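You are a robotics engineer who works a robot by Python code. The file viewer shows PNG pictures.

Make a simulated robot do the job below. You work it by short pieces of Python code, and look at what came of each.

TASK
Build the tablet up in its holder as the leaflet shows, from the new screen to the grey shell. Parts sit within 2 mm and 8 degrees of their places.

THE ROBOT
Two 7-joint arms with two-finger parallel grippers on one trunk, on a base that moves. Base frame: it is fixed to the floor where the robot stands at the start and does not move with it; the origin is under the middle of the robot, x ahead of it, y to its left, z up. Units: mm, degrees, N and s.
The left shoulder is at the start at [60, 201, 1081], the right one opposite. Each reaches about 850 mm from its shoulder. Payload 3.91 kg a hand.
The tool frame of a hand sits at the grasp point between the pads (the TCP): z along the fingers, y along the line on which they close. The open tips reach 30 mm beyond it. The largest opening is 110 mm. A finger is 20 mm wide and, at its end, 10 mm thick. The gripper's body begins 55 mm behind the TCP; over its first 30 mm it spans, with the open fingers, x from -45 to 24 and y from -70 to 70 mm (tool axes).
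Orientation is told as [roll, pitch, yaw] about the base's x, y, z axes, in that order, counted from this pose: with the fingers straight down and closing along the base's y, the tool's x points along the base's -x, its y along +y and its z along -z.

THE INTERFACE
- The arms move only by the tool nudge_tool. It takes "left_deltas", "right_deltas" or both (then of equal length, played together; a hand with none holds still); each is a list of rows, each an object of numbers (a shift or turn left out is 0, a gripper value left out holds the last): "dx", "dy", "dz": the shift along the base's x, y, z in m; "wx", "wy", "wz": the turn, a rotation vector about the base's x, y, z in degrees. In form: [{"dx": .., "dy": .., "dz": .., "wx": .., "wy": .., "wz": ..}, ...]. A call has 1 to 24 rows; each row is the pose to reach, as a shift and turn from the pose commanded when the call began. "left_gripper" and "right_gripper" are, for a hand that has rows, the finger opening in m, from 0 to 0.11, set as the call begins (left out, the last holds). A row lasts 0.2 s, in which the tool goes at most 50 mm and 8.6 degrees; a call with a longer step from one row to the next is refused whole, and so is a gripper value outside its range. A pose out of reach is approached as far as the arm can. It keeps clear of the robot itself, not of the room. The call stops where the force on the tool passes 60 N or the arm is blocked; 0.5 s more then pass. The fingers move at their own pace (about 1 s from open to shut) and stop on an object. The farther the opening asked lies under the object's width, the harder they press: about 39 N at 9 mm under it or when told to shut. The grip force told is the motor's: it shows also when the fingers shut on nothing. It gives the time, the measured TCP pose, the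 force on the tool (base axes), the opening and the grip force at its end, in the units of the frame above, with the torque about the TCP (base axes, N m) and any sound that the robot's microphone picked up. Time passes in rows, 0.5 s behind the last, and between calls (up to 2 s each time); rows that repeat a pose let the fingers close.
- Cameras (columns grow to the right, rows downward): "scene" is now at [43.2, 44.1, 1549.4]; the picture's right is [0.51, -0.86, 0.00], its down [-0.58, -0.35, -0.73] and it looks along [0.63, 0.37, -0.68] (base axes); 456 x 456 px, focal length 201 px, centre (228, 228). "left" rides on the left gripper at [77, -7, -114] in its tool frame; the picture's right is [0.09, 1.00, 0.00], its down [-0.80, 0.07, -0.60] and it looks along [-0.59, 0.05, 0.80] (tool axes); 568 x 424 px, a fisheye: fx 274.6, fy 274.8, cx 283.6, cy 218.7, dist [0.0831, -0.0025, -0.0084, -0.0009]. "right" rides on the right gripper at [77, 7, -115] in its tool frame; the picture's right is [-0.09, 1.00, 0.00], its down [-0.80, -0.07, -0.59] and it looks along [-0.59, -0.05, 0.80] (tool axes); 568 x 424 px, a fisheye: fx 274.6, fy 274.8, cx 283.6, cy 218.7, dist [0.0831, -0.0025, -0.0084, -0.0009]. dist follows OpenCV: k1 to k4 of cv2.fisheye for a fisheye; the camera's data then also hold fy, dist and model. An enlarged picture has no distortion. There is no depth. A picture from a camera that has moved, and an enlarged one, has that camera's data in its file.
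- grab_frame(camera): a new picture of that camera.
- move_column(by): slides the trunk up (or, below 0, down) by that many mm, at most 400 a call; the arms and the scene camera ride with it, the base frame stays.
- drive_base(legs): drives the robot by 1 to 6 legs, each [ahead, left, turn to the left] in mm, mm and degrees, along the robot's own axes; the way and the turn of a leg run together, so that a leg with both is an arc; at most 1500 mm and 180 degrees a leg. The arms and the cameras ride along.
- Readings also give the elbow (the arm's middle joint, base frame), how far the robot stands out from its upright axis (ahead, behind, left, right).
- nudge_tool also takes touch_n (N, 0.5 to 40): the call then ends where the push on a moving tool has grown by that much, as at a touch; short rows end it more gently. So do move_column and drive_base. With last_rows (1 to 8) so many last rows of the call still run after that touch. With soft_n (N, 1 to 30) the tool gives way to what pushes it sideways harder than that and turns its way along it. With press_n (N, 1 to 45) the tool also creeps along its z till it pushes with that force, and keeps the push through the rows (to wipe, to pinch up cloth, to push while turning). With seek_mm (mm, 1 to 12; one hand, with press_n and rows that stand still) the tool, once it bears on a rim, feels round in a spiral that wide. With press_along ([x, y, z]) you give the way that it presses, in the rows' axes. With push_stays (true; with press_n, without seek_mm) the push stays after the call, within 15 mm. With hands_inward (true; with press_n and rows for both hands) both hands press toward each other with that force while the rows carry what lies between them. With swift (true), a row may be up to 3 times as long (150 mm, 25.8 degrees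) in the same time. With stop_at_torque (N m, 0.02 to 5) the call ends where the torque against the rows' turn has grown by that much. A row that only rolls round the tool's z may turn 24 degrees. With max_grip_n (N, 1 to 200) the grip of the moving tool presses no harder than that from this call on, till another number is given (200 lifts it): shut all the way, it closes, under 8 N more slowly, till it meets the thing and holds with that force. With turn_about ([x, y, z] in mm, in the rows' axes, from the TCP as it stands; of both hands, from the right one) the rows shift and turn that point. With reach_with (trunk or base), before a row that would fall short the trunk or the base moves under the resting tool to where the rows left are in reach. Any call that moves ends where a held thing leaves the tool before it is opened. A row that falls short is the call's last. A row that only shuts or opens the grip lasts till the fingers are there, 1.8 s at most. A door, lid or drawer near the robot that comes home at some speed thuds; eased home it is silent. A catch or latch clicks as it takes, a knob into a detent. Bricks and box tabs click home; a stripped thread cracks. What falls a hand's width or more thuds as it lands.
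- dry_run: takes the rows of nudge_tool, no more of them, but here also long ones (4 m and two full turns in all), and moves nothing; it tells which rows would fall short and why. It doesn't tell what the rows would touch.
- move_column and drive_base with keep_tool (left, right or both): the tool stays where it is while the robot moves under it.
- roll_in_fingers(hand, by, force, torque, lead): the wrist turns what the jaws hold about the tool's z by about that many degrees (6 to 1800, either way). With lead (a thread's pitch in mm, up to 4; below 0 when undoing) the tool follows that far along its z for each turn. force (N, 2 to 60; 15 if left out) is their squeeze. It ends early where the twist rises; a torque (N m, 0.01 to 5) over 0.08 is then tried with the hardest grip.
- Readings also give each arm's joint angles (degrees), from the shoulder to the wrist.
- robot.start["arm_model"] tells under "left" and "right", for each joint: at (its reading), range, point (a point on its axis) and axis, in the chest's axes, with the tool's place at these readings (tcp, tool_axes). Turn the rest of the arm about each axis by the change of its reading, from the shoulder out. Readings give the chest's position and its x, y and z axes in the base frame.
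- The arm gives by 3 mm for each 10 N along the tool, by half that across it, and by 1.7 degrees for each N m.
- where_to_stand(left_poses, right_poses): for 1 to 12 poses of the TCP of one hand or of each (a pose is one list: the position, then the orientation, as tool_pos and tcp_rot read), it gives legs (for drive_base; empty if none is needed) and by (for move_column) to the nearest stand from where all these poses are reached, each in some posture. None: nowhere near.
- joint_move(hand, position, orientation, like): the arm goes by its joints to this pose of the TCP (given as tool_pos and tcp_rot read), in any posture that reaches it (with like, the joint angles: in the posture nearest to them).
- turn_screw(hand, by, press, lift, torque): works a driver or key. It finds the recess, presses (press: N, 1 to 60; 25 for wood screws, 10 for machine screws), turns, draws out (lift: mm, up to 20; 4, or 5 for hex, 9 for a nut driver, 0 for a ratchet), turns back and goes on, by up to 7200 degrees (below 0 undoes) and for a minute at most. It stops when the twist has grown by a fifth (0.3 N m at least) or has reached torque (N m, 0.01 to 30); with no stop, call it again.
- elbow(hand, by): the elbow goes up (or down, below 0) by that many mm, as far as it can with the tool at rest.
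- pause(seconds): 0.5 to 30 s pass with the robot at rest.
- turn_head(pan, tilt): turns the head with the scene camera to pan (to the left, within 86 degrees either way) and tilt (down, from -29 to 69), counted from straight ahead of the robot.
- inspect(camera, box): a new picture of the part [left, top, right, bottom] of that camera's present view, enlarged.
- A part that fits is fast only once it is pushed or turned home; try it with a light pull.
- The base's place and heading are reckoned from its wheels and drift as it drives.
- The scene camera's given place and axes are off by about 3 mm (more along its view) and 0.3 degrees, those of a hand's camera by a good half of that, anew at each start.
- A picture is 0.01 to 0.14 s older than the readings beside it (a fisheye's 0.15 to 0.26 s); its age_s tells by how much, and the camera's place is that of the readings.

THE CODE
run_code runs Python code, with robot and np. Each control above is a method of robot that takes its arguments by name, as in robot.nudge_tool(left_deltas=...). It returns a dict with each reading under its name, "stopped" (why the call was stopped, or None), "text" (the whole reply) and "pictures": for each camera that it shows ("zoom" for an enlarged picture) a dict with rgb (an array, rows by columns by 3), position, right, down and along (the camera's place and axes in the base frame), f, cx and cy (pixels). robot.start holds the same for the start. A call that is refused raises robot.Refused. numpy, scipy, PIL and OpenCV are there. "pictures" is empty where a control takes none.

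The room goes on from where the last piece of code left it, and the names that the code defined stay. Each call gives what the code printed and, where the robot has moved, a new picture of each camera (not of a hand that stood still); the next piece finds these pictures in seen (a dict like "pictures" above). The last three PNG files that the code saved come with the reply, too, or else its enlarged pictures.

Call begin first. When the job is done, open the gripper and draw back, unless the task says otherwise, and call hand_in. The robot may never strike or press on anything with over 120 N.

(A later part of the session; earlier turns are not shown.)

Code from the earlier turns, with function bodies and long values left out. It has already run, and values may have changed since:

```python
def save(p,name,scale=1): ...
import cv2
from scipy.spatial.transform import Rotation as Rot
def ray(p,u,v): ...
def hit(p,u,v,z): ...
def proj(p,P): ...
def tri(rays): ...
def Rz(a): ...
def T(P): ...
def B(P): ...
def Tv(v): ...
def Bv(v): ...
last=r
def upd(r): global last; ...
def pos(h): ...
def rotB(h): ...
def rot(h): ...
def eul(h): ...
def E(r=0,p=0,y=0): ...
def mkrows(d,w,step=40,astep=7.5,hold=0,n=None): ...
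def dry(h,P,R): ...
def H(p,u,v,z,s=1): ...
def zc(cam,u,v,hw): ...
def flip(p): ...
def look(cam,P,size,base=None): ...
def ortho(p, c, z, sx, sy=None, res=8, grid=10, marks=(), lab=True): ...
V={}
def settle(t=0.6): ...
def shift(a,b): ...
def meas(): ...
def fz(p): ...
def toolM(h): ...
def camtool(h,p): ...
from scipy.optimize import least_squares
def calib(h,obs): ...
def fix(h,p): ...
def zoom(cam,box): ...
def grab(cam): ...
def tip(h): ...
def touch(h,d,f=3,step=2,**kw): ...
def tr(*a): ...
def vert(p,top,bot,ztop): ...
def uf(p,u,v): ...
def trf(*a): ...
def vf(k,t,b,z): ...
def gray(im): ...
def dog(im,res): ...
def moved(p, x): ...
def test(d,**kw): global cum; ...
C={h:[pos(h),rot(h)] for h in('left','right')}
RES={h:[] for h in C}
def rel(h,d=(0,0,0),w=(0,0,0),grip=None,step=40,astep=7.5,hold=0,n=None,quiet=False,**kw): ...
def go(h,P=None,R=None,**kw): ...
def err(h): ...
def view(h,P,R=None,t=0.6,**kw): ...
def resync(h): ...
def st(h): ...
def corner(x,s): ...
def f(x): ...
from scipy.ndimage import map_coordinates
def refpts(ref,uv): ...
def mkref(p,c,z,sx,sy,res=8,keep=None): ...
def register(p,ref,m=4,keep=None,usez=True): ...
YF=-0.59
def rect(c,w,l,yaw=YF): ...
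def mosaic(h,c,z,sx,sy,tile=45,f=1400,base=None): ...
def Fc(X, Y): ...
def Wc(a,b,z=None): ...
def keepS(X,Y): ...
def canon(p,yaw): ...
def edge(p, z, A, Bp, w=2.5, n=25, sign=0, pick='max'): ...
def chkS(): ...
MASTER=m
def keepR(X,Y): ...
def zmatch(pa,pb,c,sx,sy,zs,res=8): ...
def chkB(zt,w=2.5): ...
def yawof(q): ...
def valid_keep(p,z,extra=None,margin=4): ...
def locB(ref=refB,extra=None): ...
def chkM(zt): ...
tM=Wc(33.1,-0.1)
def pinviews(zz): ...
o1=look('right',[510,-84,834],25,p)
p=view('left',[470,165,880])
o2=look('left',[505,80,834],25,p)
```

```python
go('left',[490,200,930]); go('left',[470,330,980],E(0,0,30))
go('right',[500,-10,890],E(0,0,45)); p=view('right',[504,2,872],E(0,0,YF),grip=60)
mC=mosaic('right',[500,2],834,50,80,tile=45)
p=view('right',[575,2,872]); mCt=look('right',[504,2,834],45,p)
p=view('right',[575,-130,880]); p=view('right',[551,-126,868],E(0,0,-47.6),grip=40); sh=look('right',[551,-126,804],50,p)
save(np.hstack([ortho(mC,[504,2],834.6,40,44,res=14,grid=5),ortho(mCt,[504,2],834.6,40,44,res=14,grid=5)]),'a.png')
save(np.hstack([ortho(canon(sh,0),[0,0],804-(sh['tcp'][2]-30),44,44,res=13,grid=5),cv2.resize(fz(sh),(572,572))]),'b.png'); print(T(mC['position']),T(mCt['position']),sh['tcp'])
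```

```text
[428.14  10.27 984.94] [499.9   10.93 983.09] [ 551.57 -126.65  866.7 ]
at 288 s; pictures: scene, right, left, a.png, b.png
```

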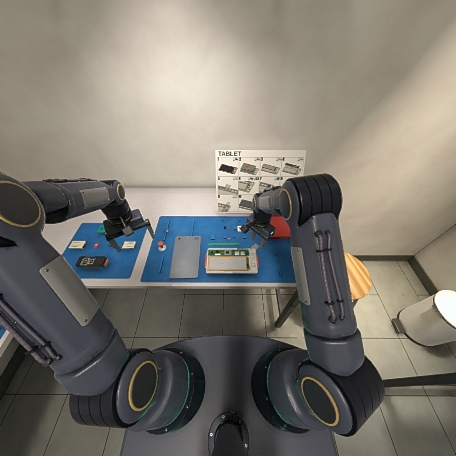

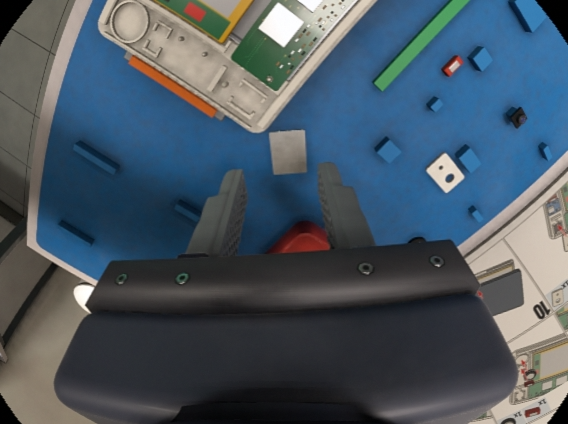

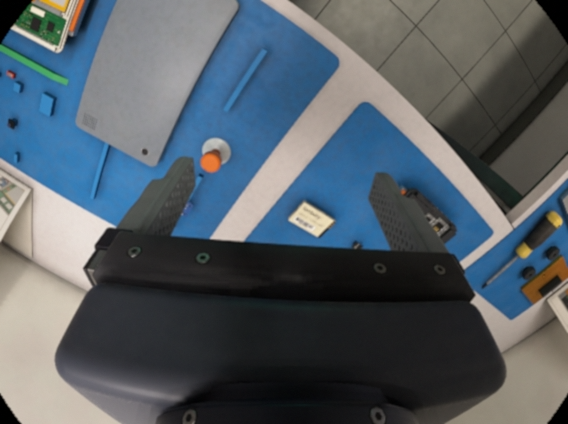

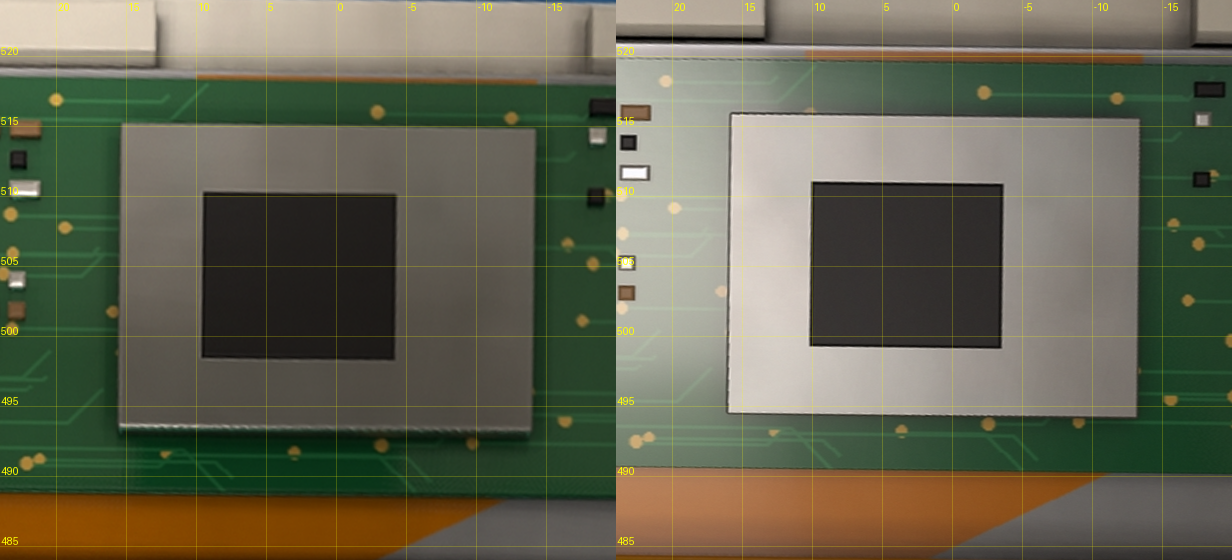

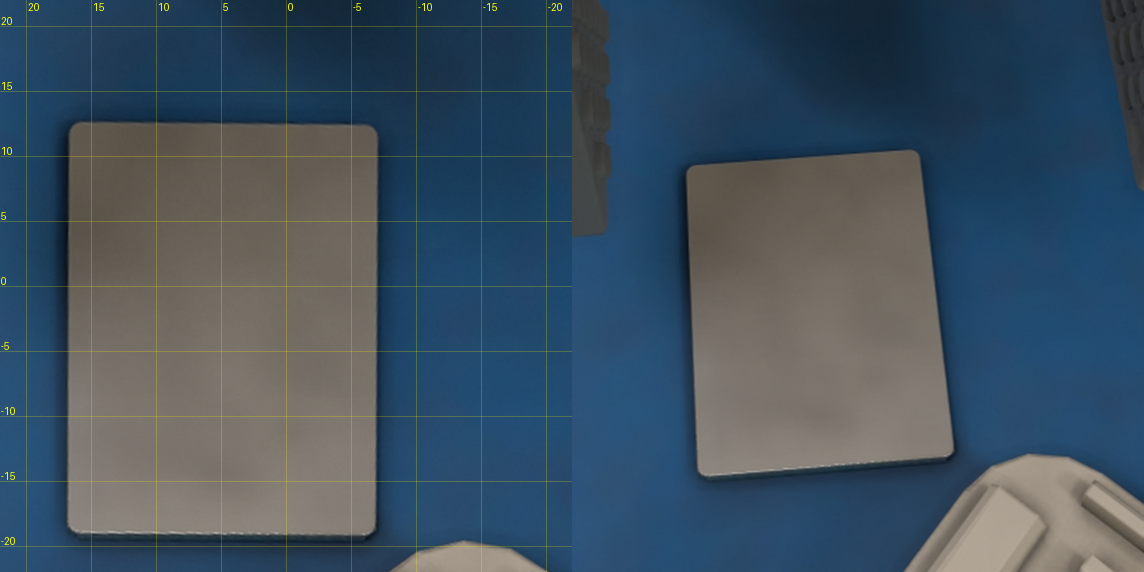

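```python
def hv(h,d): # shift given in the hand's level axes
    return Rz(Rot.from_matrix(C[h][1]).as_euler('xyz',degrees=True)[2])@np.array(d,float)
rel('right',hv('right',[-3.3,4.9,-26]),[0,0,-0.3],grip=33,step=10); settle()
z=look('right',tip('right')-[0,0,8],44); c=canon(z,0); zt=803.6-tip('right')[2]
e=[edge(c,zt,A,Bp,sign=[-1,0,0],w=2) for A,Bp in(([15.75,9],[15.75,-9]),([-12,11.85],[12,11.85]),([12,-11.85],[-12,-11.85]))]; print(zt,e)
r=touch('right',[0,0,-14],f=2.5,step=0.8); settle(); st('right')
z=look('right',tip('right'),44); save(ortho(canon(z,0),[0,0],1.8,44,44,res=10,grid=5),'a.png')
```

```text
-8.300228462589189 [(array([15.66,  9.  ]), array([15.19, -9.  ]), 1.03), (array([-12. ,  13.1]), array([12.  , 12.46]), 0.52), (array([ 12.  , -10.99]), array([-12. , -11.5]), 0.7)]
STOPPED stopped in row 14 (right hand): the force on the tool changed by as much as was asked; the commanded pose now lies on the row's line, as far along as the tool got
right pos [ 553.09 -121.41  831.5 ] cmd [ 552.39 -120.26  831.4 ] rpy [ -0.2   0.1 -47.8] F [-0.16  1.13  0.  ] open 32.7 grip 0.0 []
at 293 s; pictures: scene, right, a.png
```

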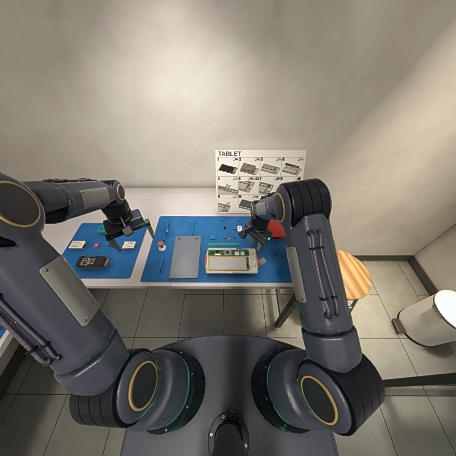

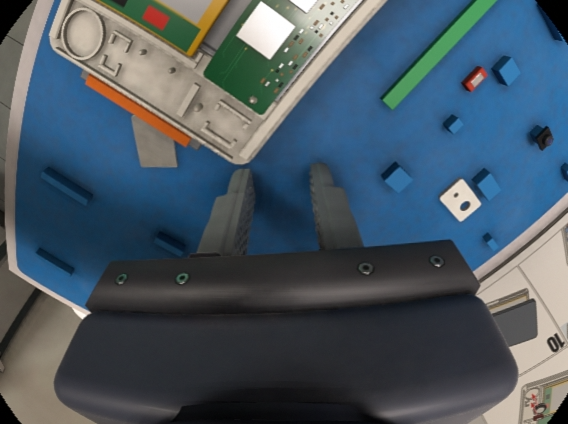

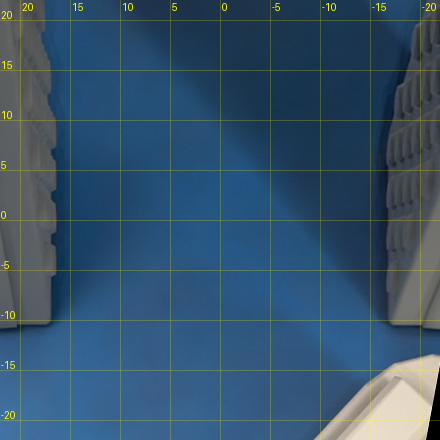

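```python
import os,glob
cprev=c
rel('right',[0,0,55],step=12)
p=view('right',[500,-150,890],E(0,0,60),grip=80); sh=look('right',[485,-135,804],70,p)
save(np.hstack([ortho(cprev,[0,0],zt,44,44,res=12),ortho(sh,[485,-135],803.6,66,66,res=8)]),'a.png'); save(fz(sh),'b.png')
print(last['text'][-400:])
```

```text
nger_force: 0.0
right_joint angles: [-8.4, 45.6, -2.5, 94.4, -26.0, 45.3, -34.4]
right_elbow: [635.3, 81.4, 1318.3]
trunk travel left (down, up): [-526.0, 64.0]
robot x, y, heading: [253.6, 145.2, 29.7]
stands out: [562.0, 287.0, 394.0, 312.0]
chest position: [253.2, 148.7, 1081.2]
chest axes: [[0.8678, 0.497, -0.0022], [-0.497, 0.8678, -0.0004], [0.0017, 0.0014, 1.0]]
head pan, tilt: [-0.1, 50.1]
at 299 s; pictures: scene, right, a.png, b.png
```

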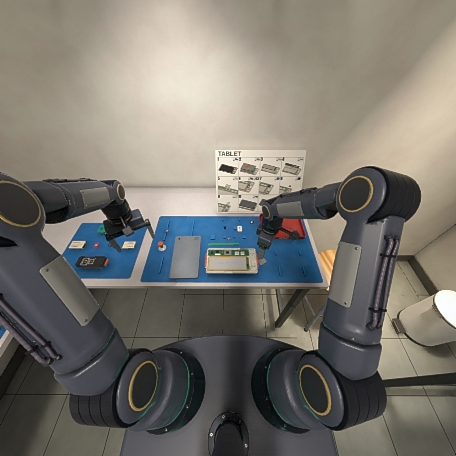

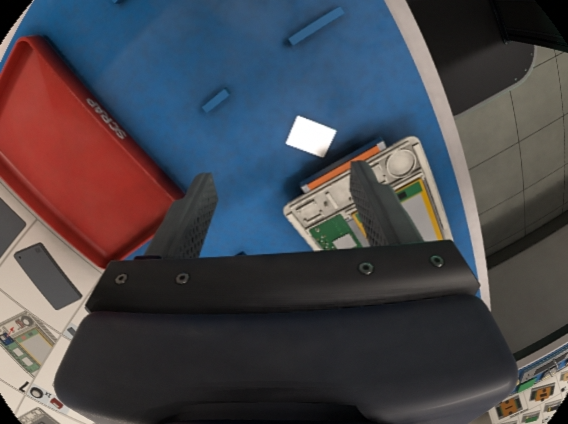

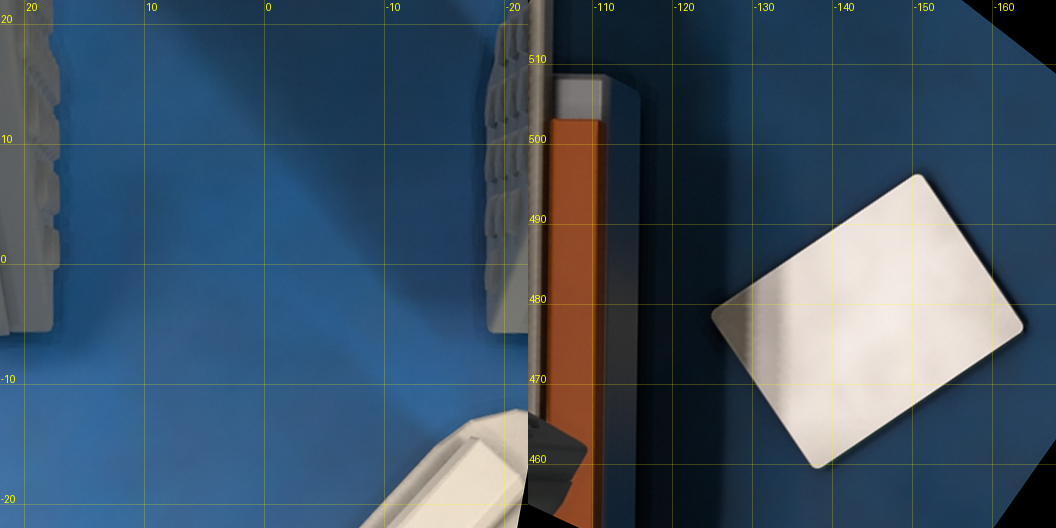

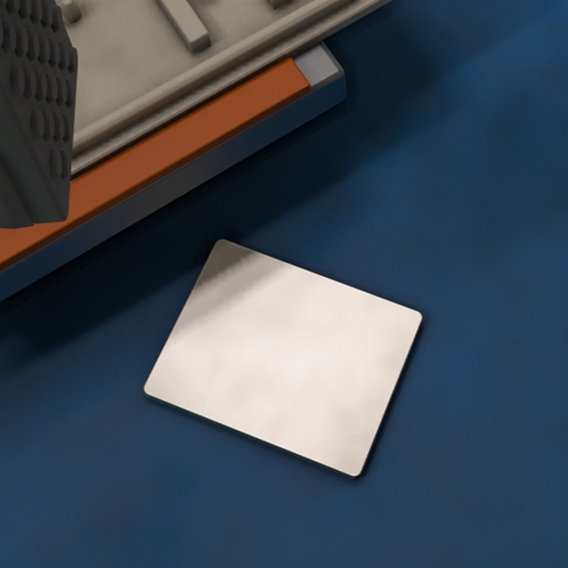

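```python
cS=np.array([477.9,-144.4])+6*np.array([0.568,-0.823])
go('right',np.r_[cS,880],E(0,0,124.6),grip=31); p=view('right',np.r_[cS,843],step=12)
def held(h,zt,sx=44,sy=44,res=10,grid=5,name='a.png',marks=()):
    z=look(h,tip(h)+[0,0,zt],max(sx,sy)); c=canon(z,0); save(ortho(c,[0,0],zt,sx,sy,res=res,grid=grid,marks=marks),name); return c
zt=803.6-tip('right')[2]; c=held('right',zt,50,50); st('right')
```

```text
right pos [ 481.15 -149.62  843.9 ] cmd [ 481.31 -149.34  843.  ] rpy [  0.    0.  124.7] F [-0.1  -0.17  0.2 ] open 31.5 grip 0.0 []
at 303 s; pictures: scene, right, a.png
```

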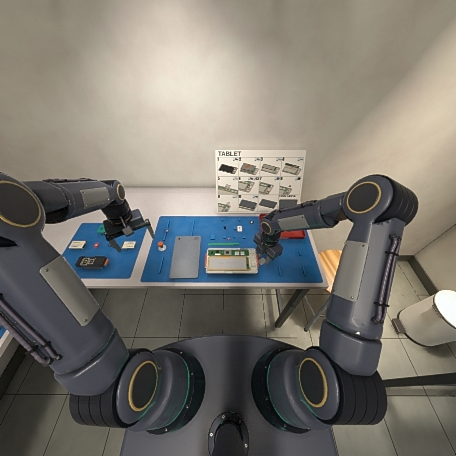

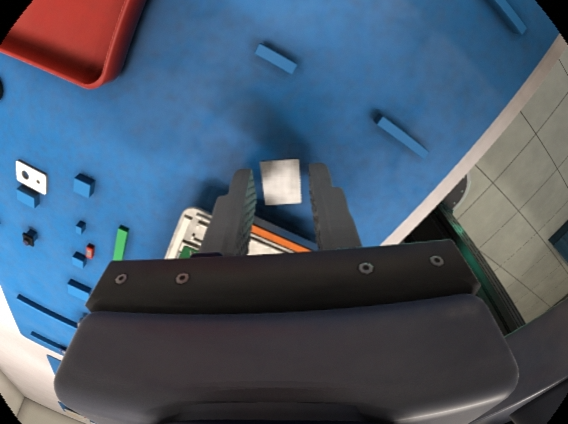

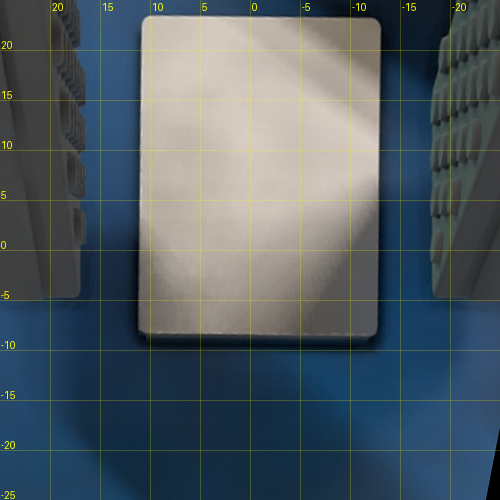

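```python
rel('right',hv('right',[0.5,-0.9,0]),[0,0,-0.4])
r=touch('right',[0,0,-15],f=2.5,step=0.8); settle(); st('right')
rel('right',[0,0,0.4],grip=8,hold=6,max_grip_n=8); settle(); st('right')
rel('right',[0,0,8],step=2); settle(); st('right')
c=held('right',1.5,50,50)
```

```text
STOPPED stopped in row 17 (right hand): the force on the tool changed by as much as was asked; the commanded pose now lies on the row's line, as far along as the tool got
right pos [ 482.7  -147.74  832.3 ] cmd [ 481.76 -148.42  832.2 ] rpy [  0.    0.  124.2] F [ 0.09 -0.05 -0.3 ] open 31.5 grip 0.1 []
right pos [ 481.55 -151.12  832.  ] cmd [ 481.76 -148.42  832.6 ] rpy [ -0.2   0.1 124.2] F [0.55 0.15 0.7 ] open 23.6 grip 8.4 []
right pos [ 481.72 -149.83  841.1 ] cmd [ 481.76 -148.42  840.6 ] rpy [ -0.2   0.  124.2] F [ 0.34  0.38 -0.7 ] open 23.6 grip 8.2 []
at 313 s; pictures: scene, right, a.png
```

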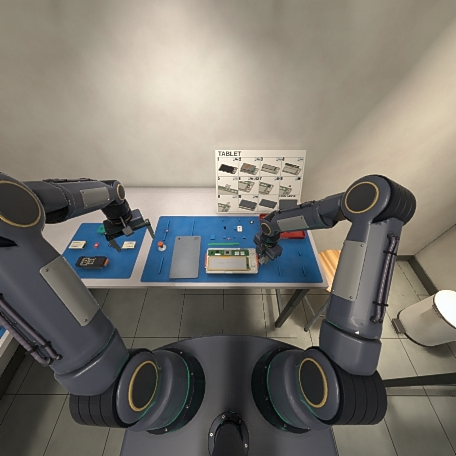

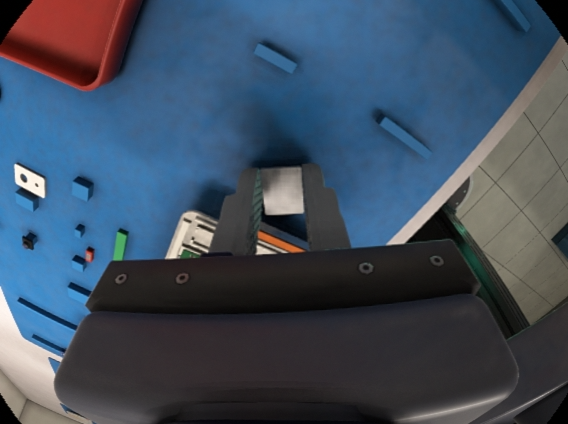

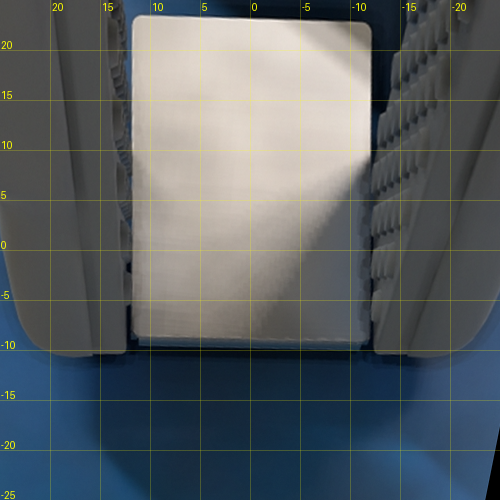

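```python
rel('right',[0,-15,14],step=10); go('right',[480,-258,856],E(0,0,90),step=20); go('right',[480,-258,838],step=10)
r=touch('right',[0,0,-9],f=2.5,step=0.8); rel('right',grip=32,hold=3); rel('right',[0,0,20],step=7)
go('right',[480,-251,853],E(0,0,0),grip=41); p=view('right',[480,-251,842],step=10)
zt=803.6-tip('right')[2]; c=held('right',zt,44,50); st('right')
def lid(c,zt,cx=0,cy=0):
    e=[edge(c,zt,np.add(A,[cx,cy]),np.add(Bp,[cx,cy]),sign=[-1,0,0],w=2) for A,Bp in(([11.85,12],[11.85,-12]),([-9,15.75],[9,15.75]),([9,-15.75],[-9,-15.75]),([-11.85,-12],[-11.85,12]))]; print([np.r_[x[0],x[1],x[2]] for x in e])
lid(c,zt)
```

```text
STOPPED stopped in row 11 (right hand): the force on the tool changed by as much as was asked; the commanded pose now lies on the row's line, as far along as the tool got
right pos [ 480.93 -250.41  842.6 ] cmd [ 480. -251.  842.] rpy [-0.3 -0.1  0. ] F [ 0.29  1.1  -0.4 ] open 40.8 grip 0.1 []
[array([ 11.63,  12.  ,  11.59, -12.  ,   0.01]), array([-9.  , 15.64,  9.  , 15.67,  0.01]), array([  9.  , -16.19,  -9.  , -16.2 ,   0.  ]), array([-12.24, -12.  , -12.31,  12.  ,   0.01])]
at 327 s; pictures: scene, right, a.png
```

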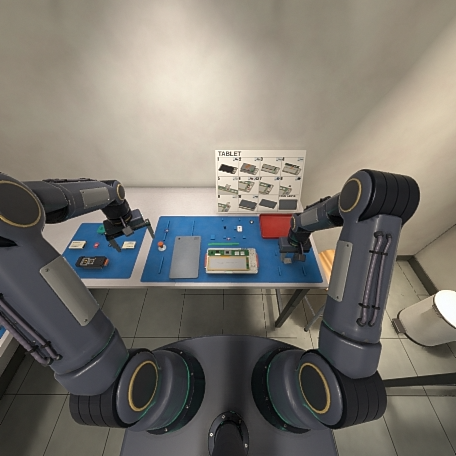

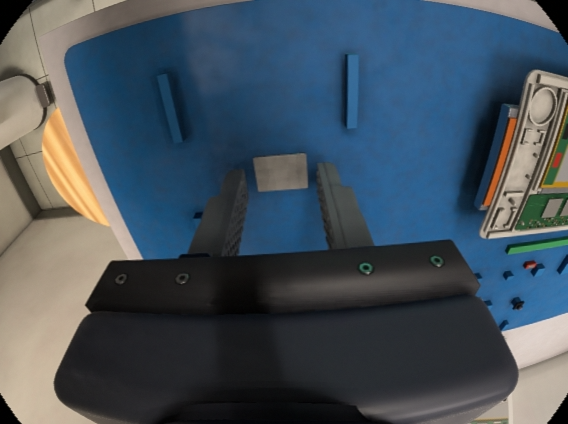

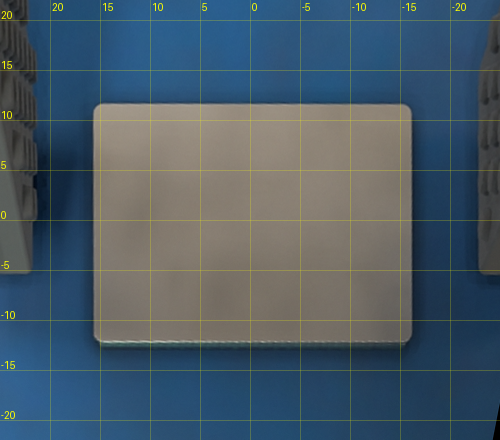

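```python
r=touch('right',[-0.2,-0.2,-14],f=2.5,step=0.8); settle(); st('right')
rel('right',grip=16,hold=6,max_grip_n=8); settle(); st('right')
rel('right',[0,0,8],step=2); settle()
c=held('right',1.8,44,50); lid(c,1.8)
rel('right',[0,0,40],step=12)
go('right',[504.2,0.9,882],E(0,0,YF),step=25); p=view('right',[504.2,0.9,869],step=8)
def keepC(X,Y): return ((abs(Y-1)>16)&(abs(Y-1)<38)&(X>489)&(X<494))|((X<490)&(X>478))
z=mosaic('right',[500,2],834,50,80,tile=45)
save(np.hstack([ortho(mC,[500,2],833.2,50,76,res=9,grid=5),ortho(z,[500,2],833.2,50,76,res=9,grid=5)]),'b.png')
```

```text
STOPPED stopped in row 16 (right hand): the force on the tool changed by as much as was asked; the commanded pose now lies on the row's line, as far along as the tool got
right pos [ 480.15 -249.16  832.8 ] cmd [ 479.87 -251.13  832.83] rpy [-0.3  0.   0. ] F [ 0.42 -0.47  0.2 ] open 40.8 grip 0.1 []
right pos [ 480.39 -251.14  831.2 ] cmd [ 479.87 -251.13  832.83] rpy [-0.2  0.1 -0. ] F [-0.61 -0.46 -0.2 ] open 31.7 grip 8.5 []
[array([ 12.94,  12.  ,  13.14, -12.  ,   0.01]), array([-9.  , 14.83,  9.  , 14.82,  0.42]), array([  9.  , -16.12,  -9.  , -16.03,   0.04]), array([-10.87, -12.  , -11.01,  12.  ,   0.01])]
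at 342 s; pictures: scene, right, a.png, b.png
```

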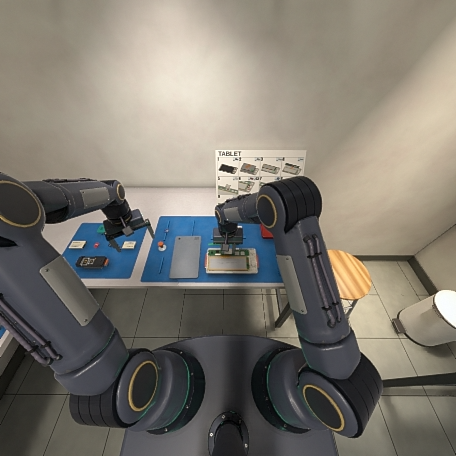

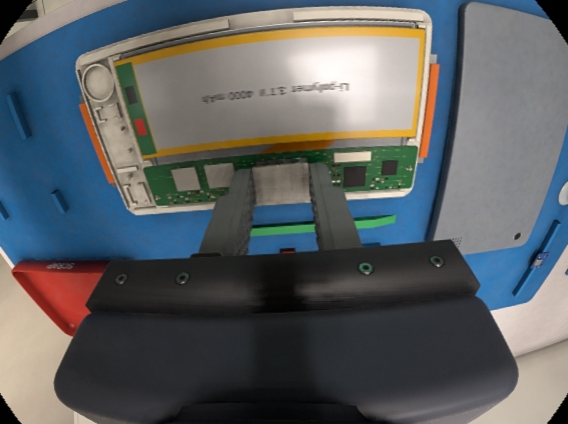

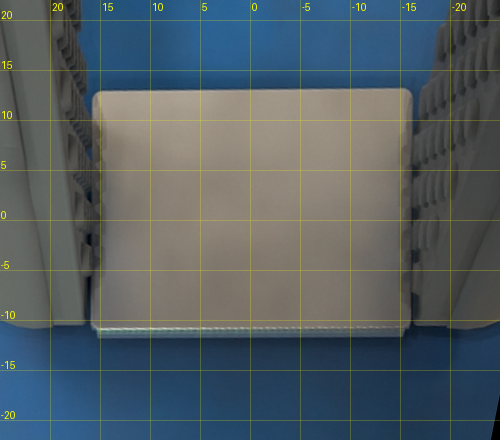

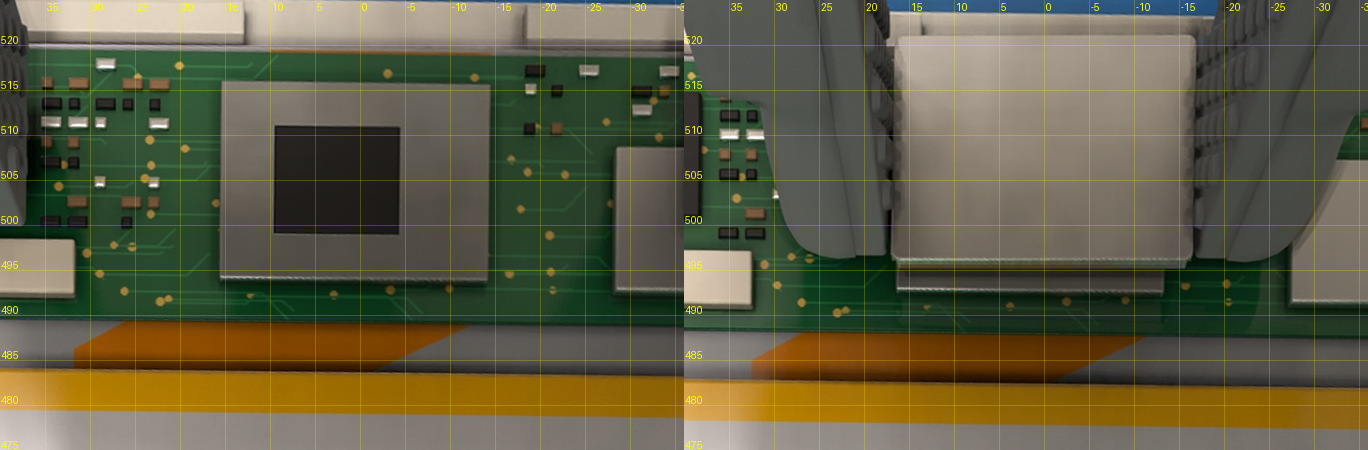

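```python
rel('right',[-1.2,1.0,-3.2],step=2); settle()
def lidchk():
    z=look('right',[500,2,835],44); 
    f=[edge(z,834.8,[492.3,12],[492.1,-9],w=1.2,sign=[-1,-1,-1])]
    print(z['tcp'],C['right'][0],T(z['position']))
    save(ortho(z,[496,1.5],834.8,20,44,res=25,grid=2),'a.png'); return z
z=lidchk()
```

```text
[503.21  -0.01 866.  ] [503.    1.9 865.8] [426.45   9.51 978.96]
at 343 s; pictures: scene, right, a.png
```

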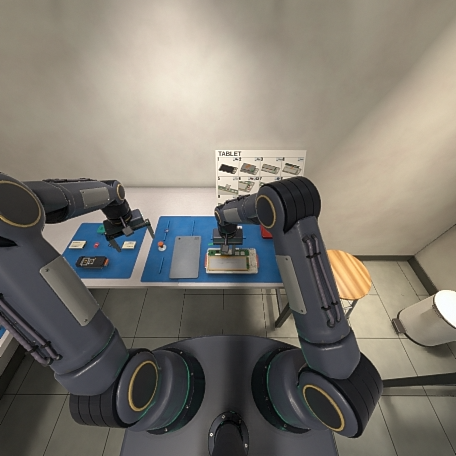

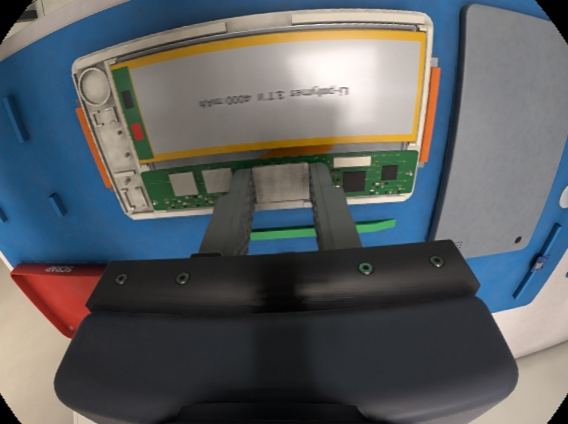

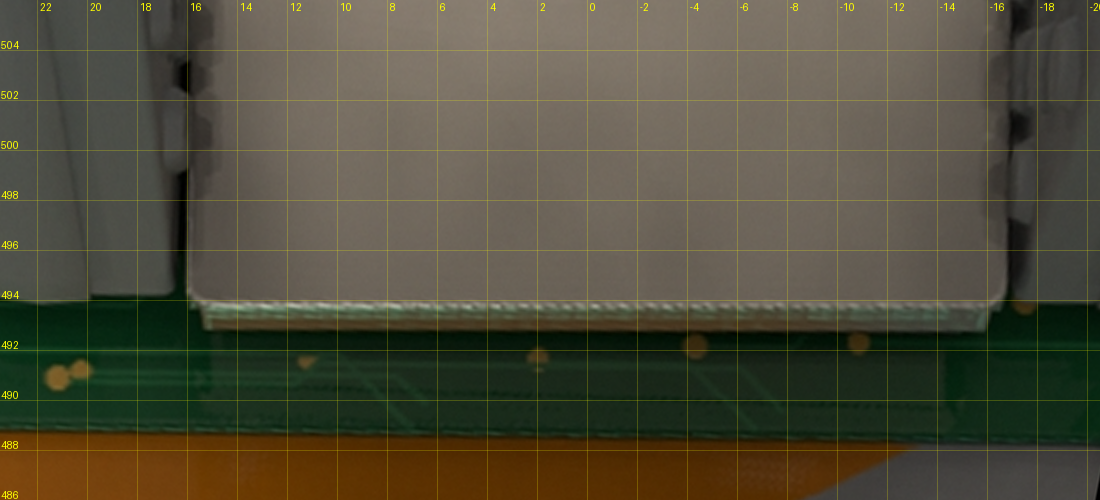

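```python
r=touch('right',[0.2,-0.1,-5],f=3,step=0.5); settle(); st('right'); z=lidchk()
refC=mkref(mC,[489,1],833.5,16,70,keep=lambda X,Y:(X<492.5)&(X>486)|((X<497)&(Y>31))); q=register(z,refC,keep=valid_keep(z,833.5)); print(q['tcp'],q['cc'])
```

```text
STOPPED stopped in row 10 (right hand): the force on the tool changed by as much as was asked; the commanded pose now lies on the row's line, as far along as the tool got
right pos [503.95   1.07 863.6 ] cmd [503.09   1.86 863.55] rpy [-0.4  0.2 -0.5] F [ 0.31  0.74 -0.1 ] open 31.7 grip 7.8 []
[503.95   1.07 863.6 ] [503.09   1.86 863.55] [427.17  10.45 976.56]
[503.3    1.24 865.28] 0.8129186410863928
at 346 s; pictures: scene, a.png
```

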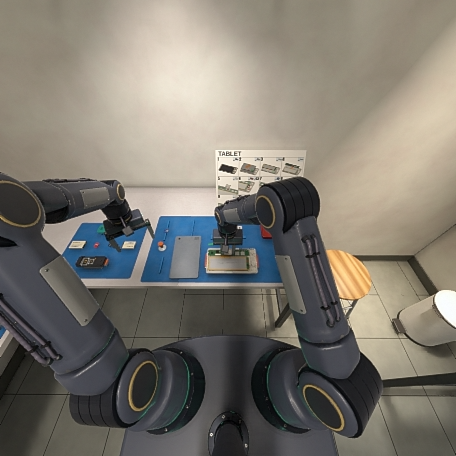

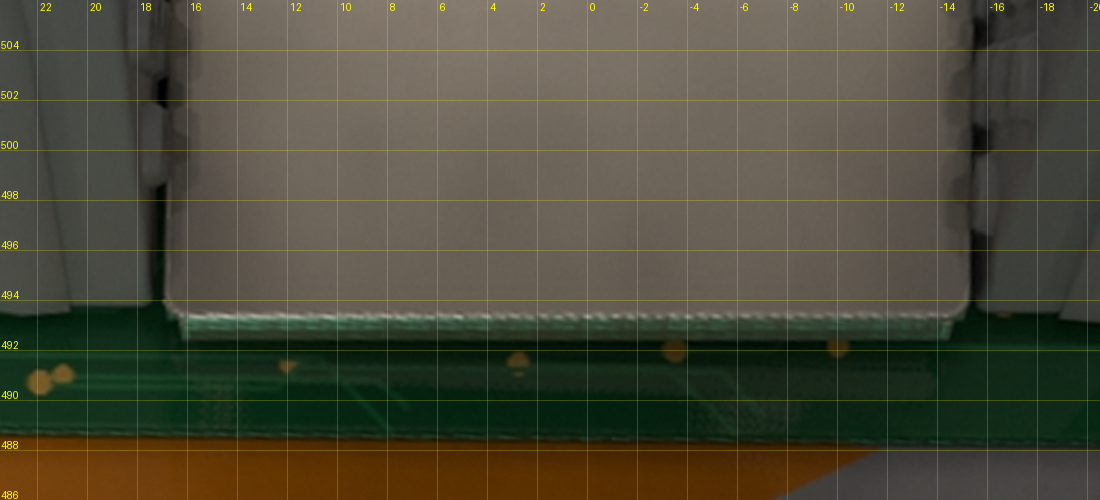

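```python
rel('right',grip=37,hold=3); rel('right',[0,0,10],step=3)
p=view('right',[575,2,875],grip=80); t=look('right',[504,1,835],45,p)
p=view('right',[500,2,880],E(0,-28,0)); o=look('right',[500,1,835],40,p)
save(np.hstack([ortho(t,[504,1],835.3,40,44,res=14,grid=5),cv2.resize(fz(o),(560,560))]),'a.png'); print(T(o['position']))
```

```text
[378.35   7.82 943.32]
at 352 s; pictures: scene, right, a.png
```

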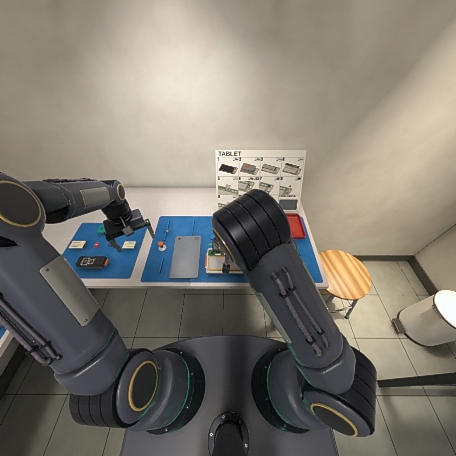

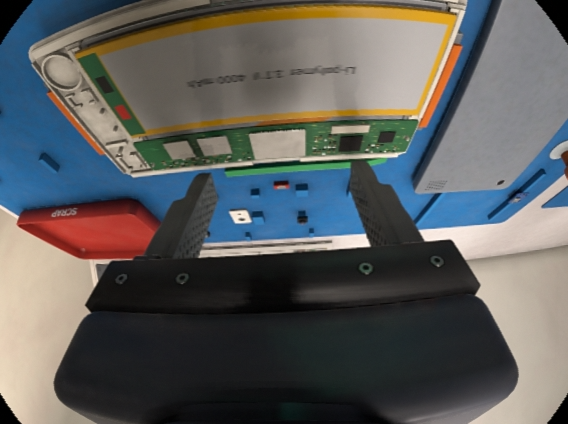

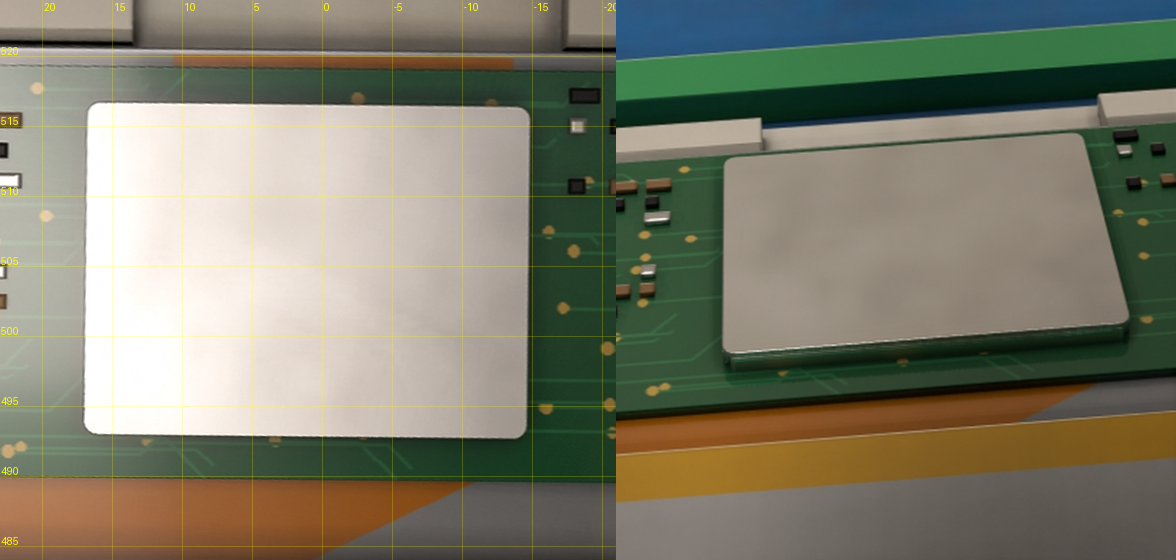

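```python
def snd(r):
    t=[l for l in r['text'].split('\n') if not any(l.startswith(k) for k in('t:','left_','right_','trunk','robot x','stands','chest','head','right joints','left joints'))]; print(t)
go('right',[503.3,1.9,875],E(0,0,YF),grip=0,max_grip_n=20); settle()
r=touch('right',[0,0,-13],f=2.5,step=0.8); settle(); st('right')
r=rel('right',hold=8,press_n=10); st('right'); snd(r)
rel('right',[0,0,10],step=3); settle(); st('right')
p=view('right',[500,2,880],E(0,-28,0),grip=80); o2=look('right',[500,1,835],40,p); save(fz(o2),'a.png')
```

```text
STOPPED stopped in row 15 (right hand): the force on the tool changed by as much as was asked; the commanded pose now lies on the row's line, as far along as the tool got
right pos [503.65   1.35 863.8 ] cmd [503.3   1.9 863.8] rpy [-0.3  0.2 -0.6] F [0.37 0.25 3.2 ] open 0.0 grip 22.5 []
right pos [503.65   1.35 863.6 ] cmd [503.3   1.9 863.8] rpy [-0.3  0.2 -0.7] F [-0.97 -0.48 12.1 ] open 0.0 grip 22.5 []
[]
right pos [504.16   0.83 869.9 ] cmd [503.3   1.9 873.8] rpy [-0.3  0.2 -0.7] F [-0.33  0.42  0.  ] open 0.0 grip 22.7 []
at 364 s; pictures: scene, right, a.png
```

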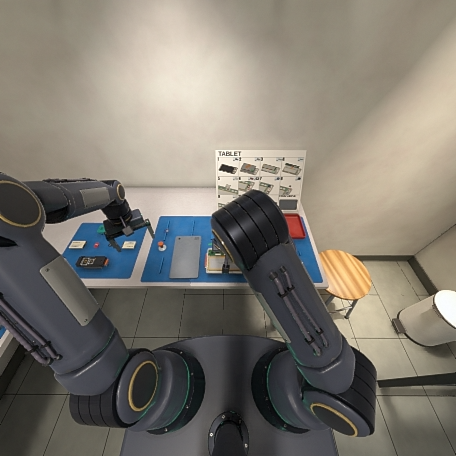

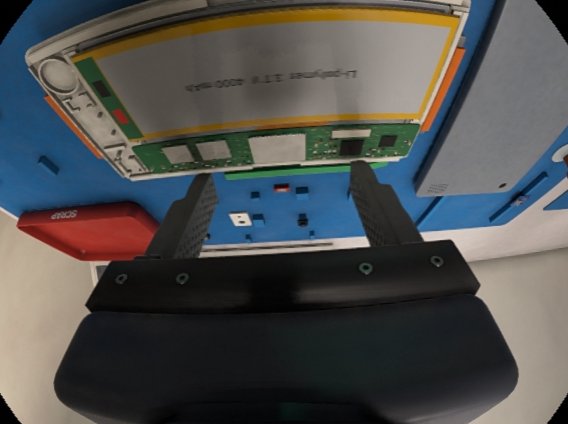

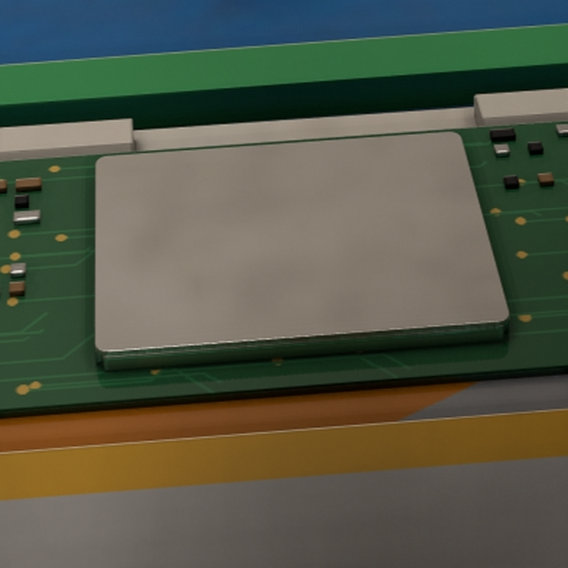

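```python
C['right'][0]=C['right'][0]+Rz(0)@np.array([0,0,-3.4]); print(err('right')); RES['right'].clear()
go('right',[540,0,890]); 
p=view('right',[600,-5,868],E(0,-25,0)); a=look('right',[594,-5,804],22,p)
p=view('right',[660,15,872],E(0,-25,0)); b=look('right',[662,15,812],22,p)
p=view('right',[660,-58,865],E(0,-25,0)); d=look('right',[657,-58,804],40,p)
p=view('right',[690,-110,865],E(0,-25,0)); c=look('right',[700,-121,804],25,p)
V.update(redO=a,camO=b,spkO=c,brkO=d)
save(np.vstack([np.hstack([fz(a),fz(b)]),np.hstack([fz(c),fz(d)])]),'a.png'); print(RES['right'])
```

```text
[ 0.13 -1.15  0.5  -0.35 -0.1  -0.09]
[array([ 0.44, -0.8 , -2.  , -0.27, -0.1 , -0.23]), array([ 0.38, -2.98, -1.9 , -0.27,  0.  , -0.33]), array([-0.6 , -0.89, -1.  , -0.27,  0.  , -0.33]), array([-0.6 , -1.32, -0.7 , -0.27,  0.  , -0.13])]
at 371 s; pictures: scene, right, a.png
```

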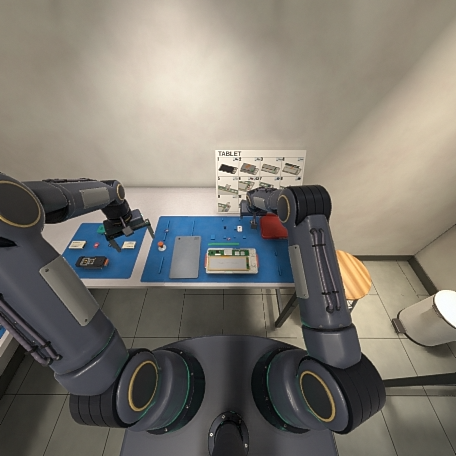

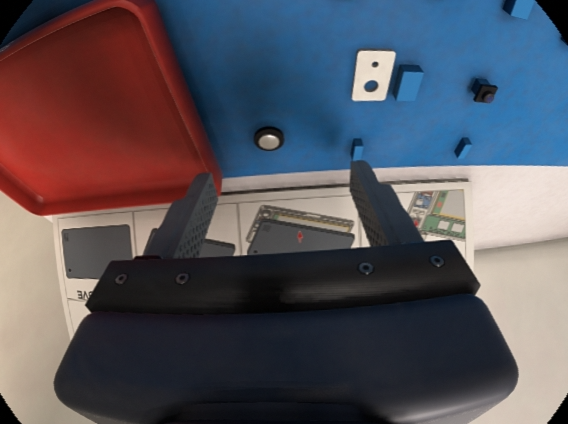

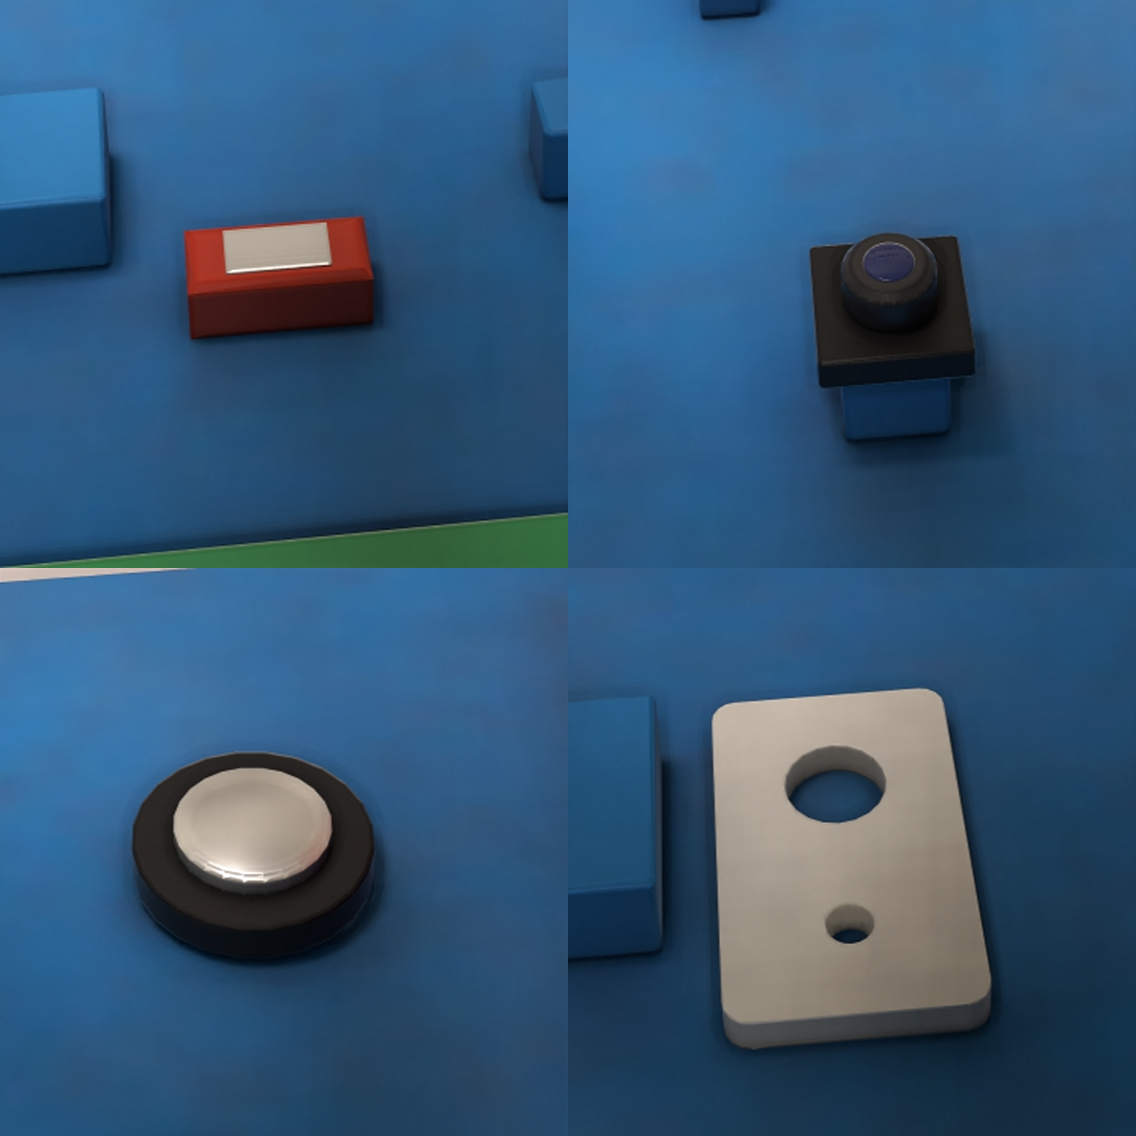

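```python
resync('right')
def Hf(k,u,v,z): return H(V[k],*uf(k,u,v),z)
print('red h',vf('redO',(280,286),(282,330),806),vf('redO',(280,278),(282,330),806), Hf('redO',190,338,801.8),Hf('redO',373,322,801.8),Hf('redO',185,231,806.8))
print('cam body h',vf('camO',(328,355),(329,380),812.5),'stand',vf('camO',(328,380),(329,435),809.8),Hf('camO',250,362,812.6),Hf('camO',405,349,812.6),Hf('camO',242,248,812.6),Hf('camO',390,237,812.6),'lens h',vf('camO',(322,295),(323,331),816))
print('spk base h',vf('spkO',(258,353),(259,391),805),'mag',vf('spkO',(256,312),(257,327),807),Hf('spkO',133,270,805.3),Hf('spkO',374,265,805.3),Hf('spkO',174,260,807),Hf('spkO',333,257,807))
print('brk h',vf('brkO',(290,445),(291,472),805),Hf('brkO',267,216,805),Hf('brkO',281,355,805))
print('K',Hf('brkO',144,150,805),Hf('brkO',377,135,805),Hf('brkO',154,440,805),Hf('brkO',422,420,805))
```

```text
resync right [-0.09 -1.5  -1.4  -0.27 -0.02 -0.25] [0.51 0.88 0.56 0.   0.04 0.08] 4
red h 4.8 5.69 [590.99   2.39 801.8 ] [590.88 -11.4  801.8 ] [596.63   2.19 806.8 ]
cam body h 2.69 stand 6.07 [653.73  18.29 812.6 ] [653.6    6.65 812.6 ] [665.03  18.12 812.6 ] [664.79   6.32 812.6 ] lens h 3.82
spk base h 4.22 mag 1.64 [ 701.11 -108.84  805.3 ] [ 699.36 -128.65  805.3 ] [ 700.12 -112.19  807.  ] [ 698.94 -125.15  807.  ]
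brk h 2.98 [661.97 -57.09 805.  ] [648.12 -56.89 805.  ]
K [670.53 -47.3  805.  ] [669.87 -67.31 805.  ] [641.71 -46.91 805.  ] [641.2  -66.63 805.  ]
at 371 s; pictures: none, as the robot has not moved
```

```python
print(T(MASTER['position']))
def mpt(px,py,z):  # pixel in the master ortho -> 3D point at height z
    P=np.array([530-(py+.5)/12,-54-(px+.5)/12,832]); o=T(MASTER['position']); return o+(P-o)*(z-o[2])/(832-o[2])
def circle(p,z,c,r,w=0.6,sign=(-1,-1,-1),ang=(0,360),n=60):
    s=np.arange(-w,w,0.03); img=p['rgb'].astype(np.float32); pts=[]
    for t in np.radians(np.concatenate([np.linspace(a,b,n) for a,b in np.reshape(ang,(-1,2))])):
        u=np.array([np.cos(t),np.sin(t)]); P=np.array(c)+(r+s)[:,None]*u; uv=proj(p,B(np.c_[P,np.full(len(s),z)]))
        pr=np.stack([map_coordinates(img[...,k],[uv[:,1],uv[:,0]],order=1) for k in range(3)],1)@np.array(sign,float)
        g=np.gradient(cv2.GaussianBlur(pr.astype(np.float32)[None],(0,0),2)[0]); pts.append(P[g.argmax()])
    pts=np.array(pts); f=least_squares(lambda x:np.linalg.norm(pts-x[:2],axis=1)-x[2],[*c,r],loss='cauchy',f_scale=0.06)
    return np.r_[f.x,np.median(abs(f.fun))]
print('ring outer',circle(MASTER,832,[431.05,-99.2],11.3,w=.5),'inner',circle(MASTER,832,[431.05,-99.2],10.3,w=.5,sign=(1,1,1)))
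MP=dict(U1=mpt(468,824,833.6),U2=mpt(470,645,833.6),K=mpt(559,425,836.2),PB=mpt(361,216,836.2))
print(MP)
go('right',[600,-110,900],E(0,0,0),grip=50); go('right',[440,-99,890],E(0,0,90+YF)); p=view('right',[431,-99,871],step=10)
r90=mosaic('right',[468,-98],832,116,36,tile=40,f=1800)
save(ortho(r90,[468,-98],832,116,36,res=12,grid=5),'a.png')
```

```text
[460.38 -81.32 984.39]
ring outer [430.93 -99.3   11.36   0.02] inner [430.93 -99.31  10.24   0.02]
{'U1': array([461.28, -92.92, 833.6 ]), 'U2': array([476.04, -93.08, 833.6 ]), 'K': array([ 493.6 , -100.09,  836.2 ]), 'PB': array([510.54, -84.05, 836.2 ])}
at 378 s; pictures: scene, right, a.png
```

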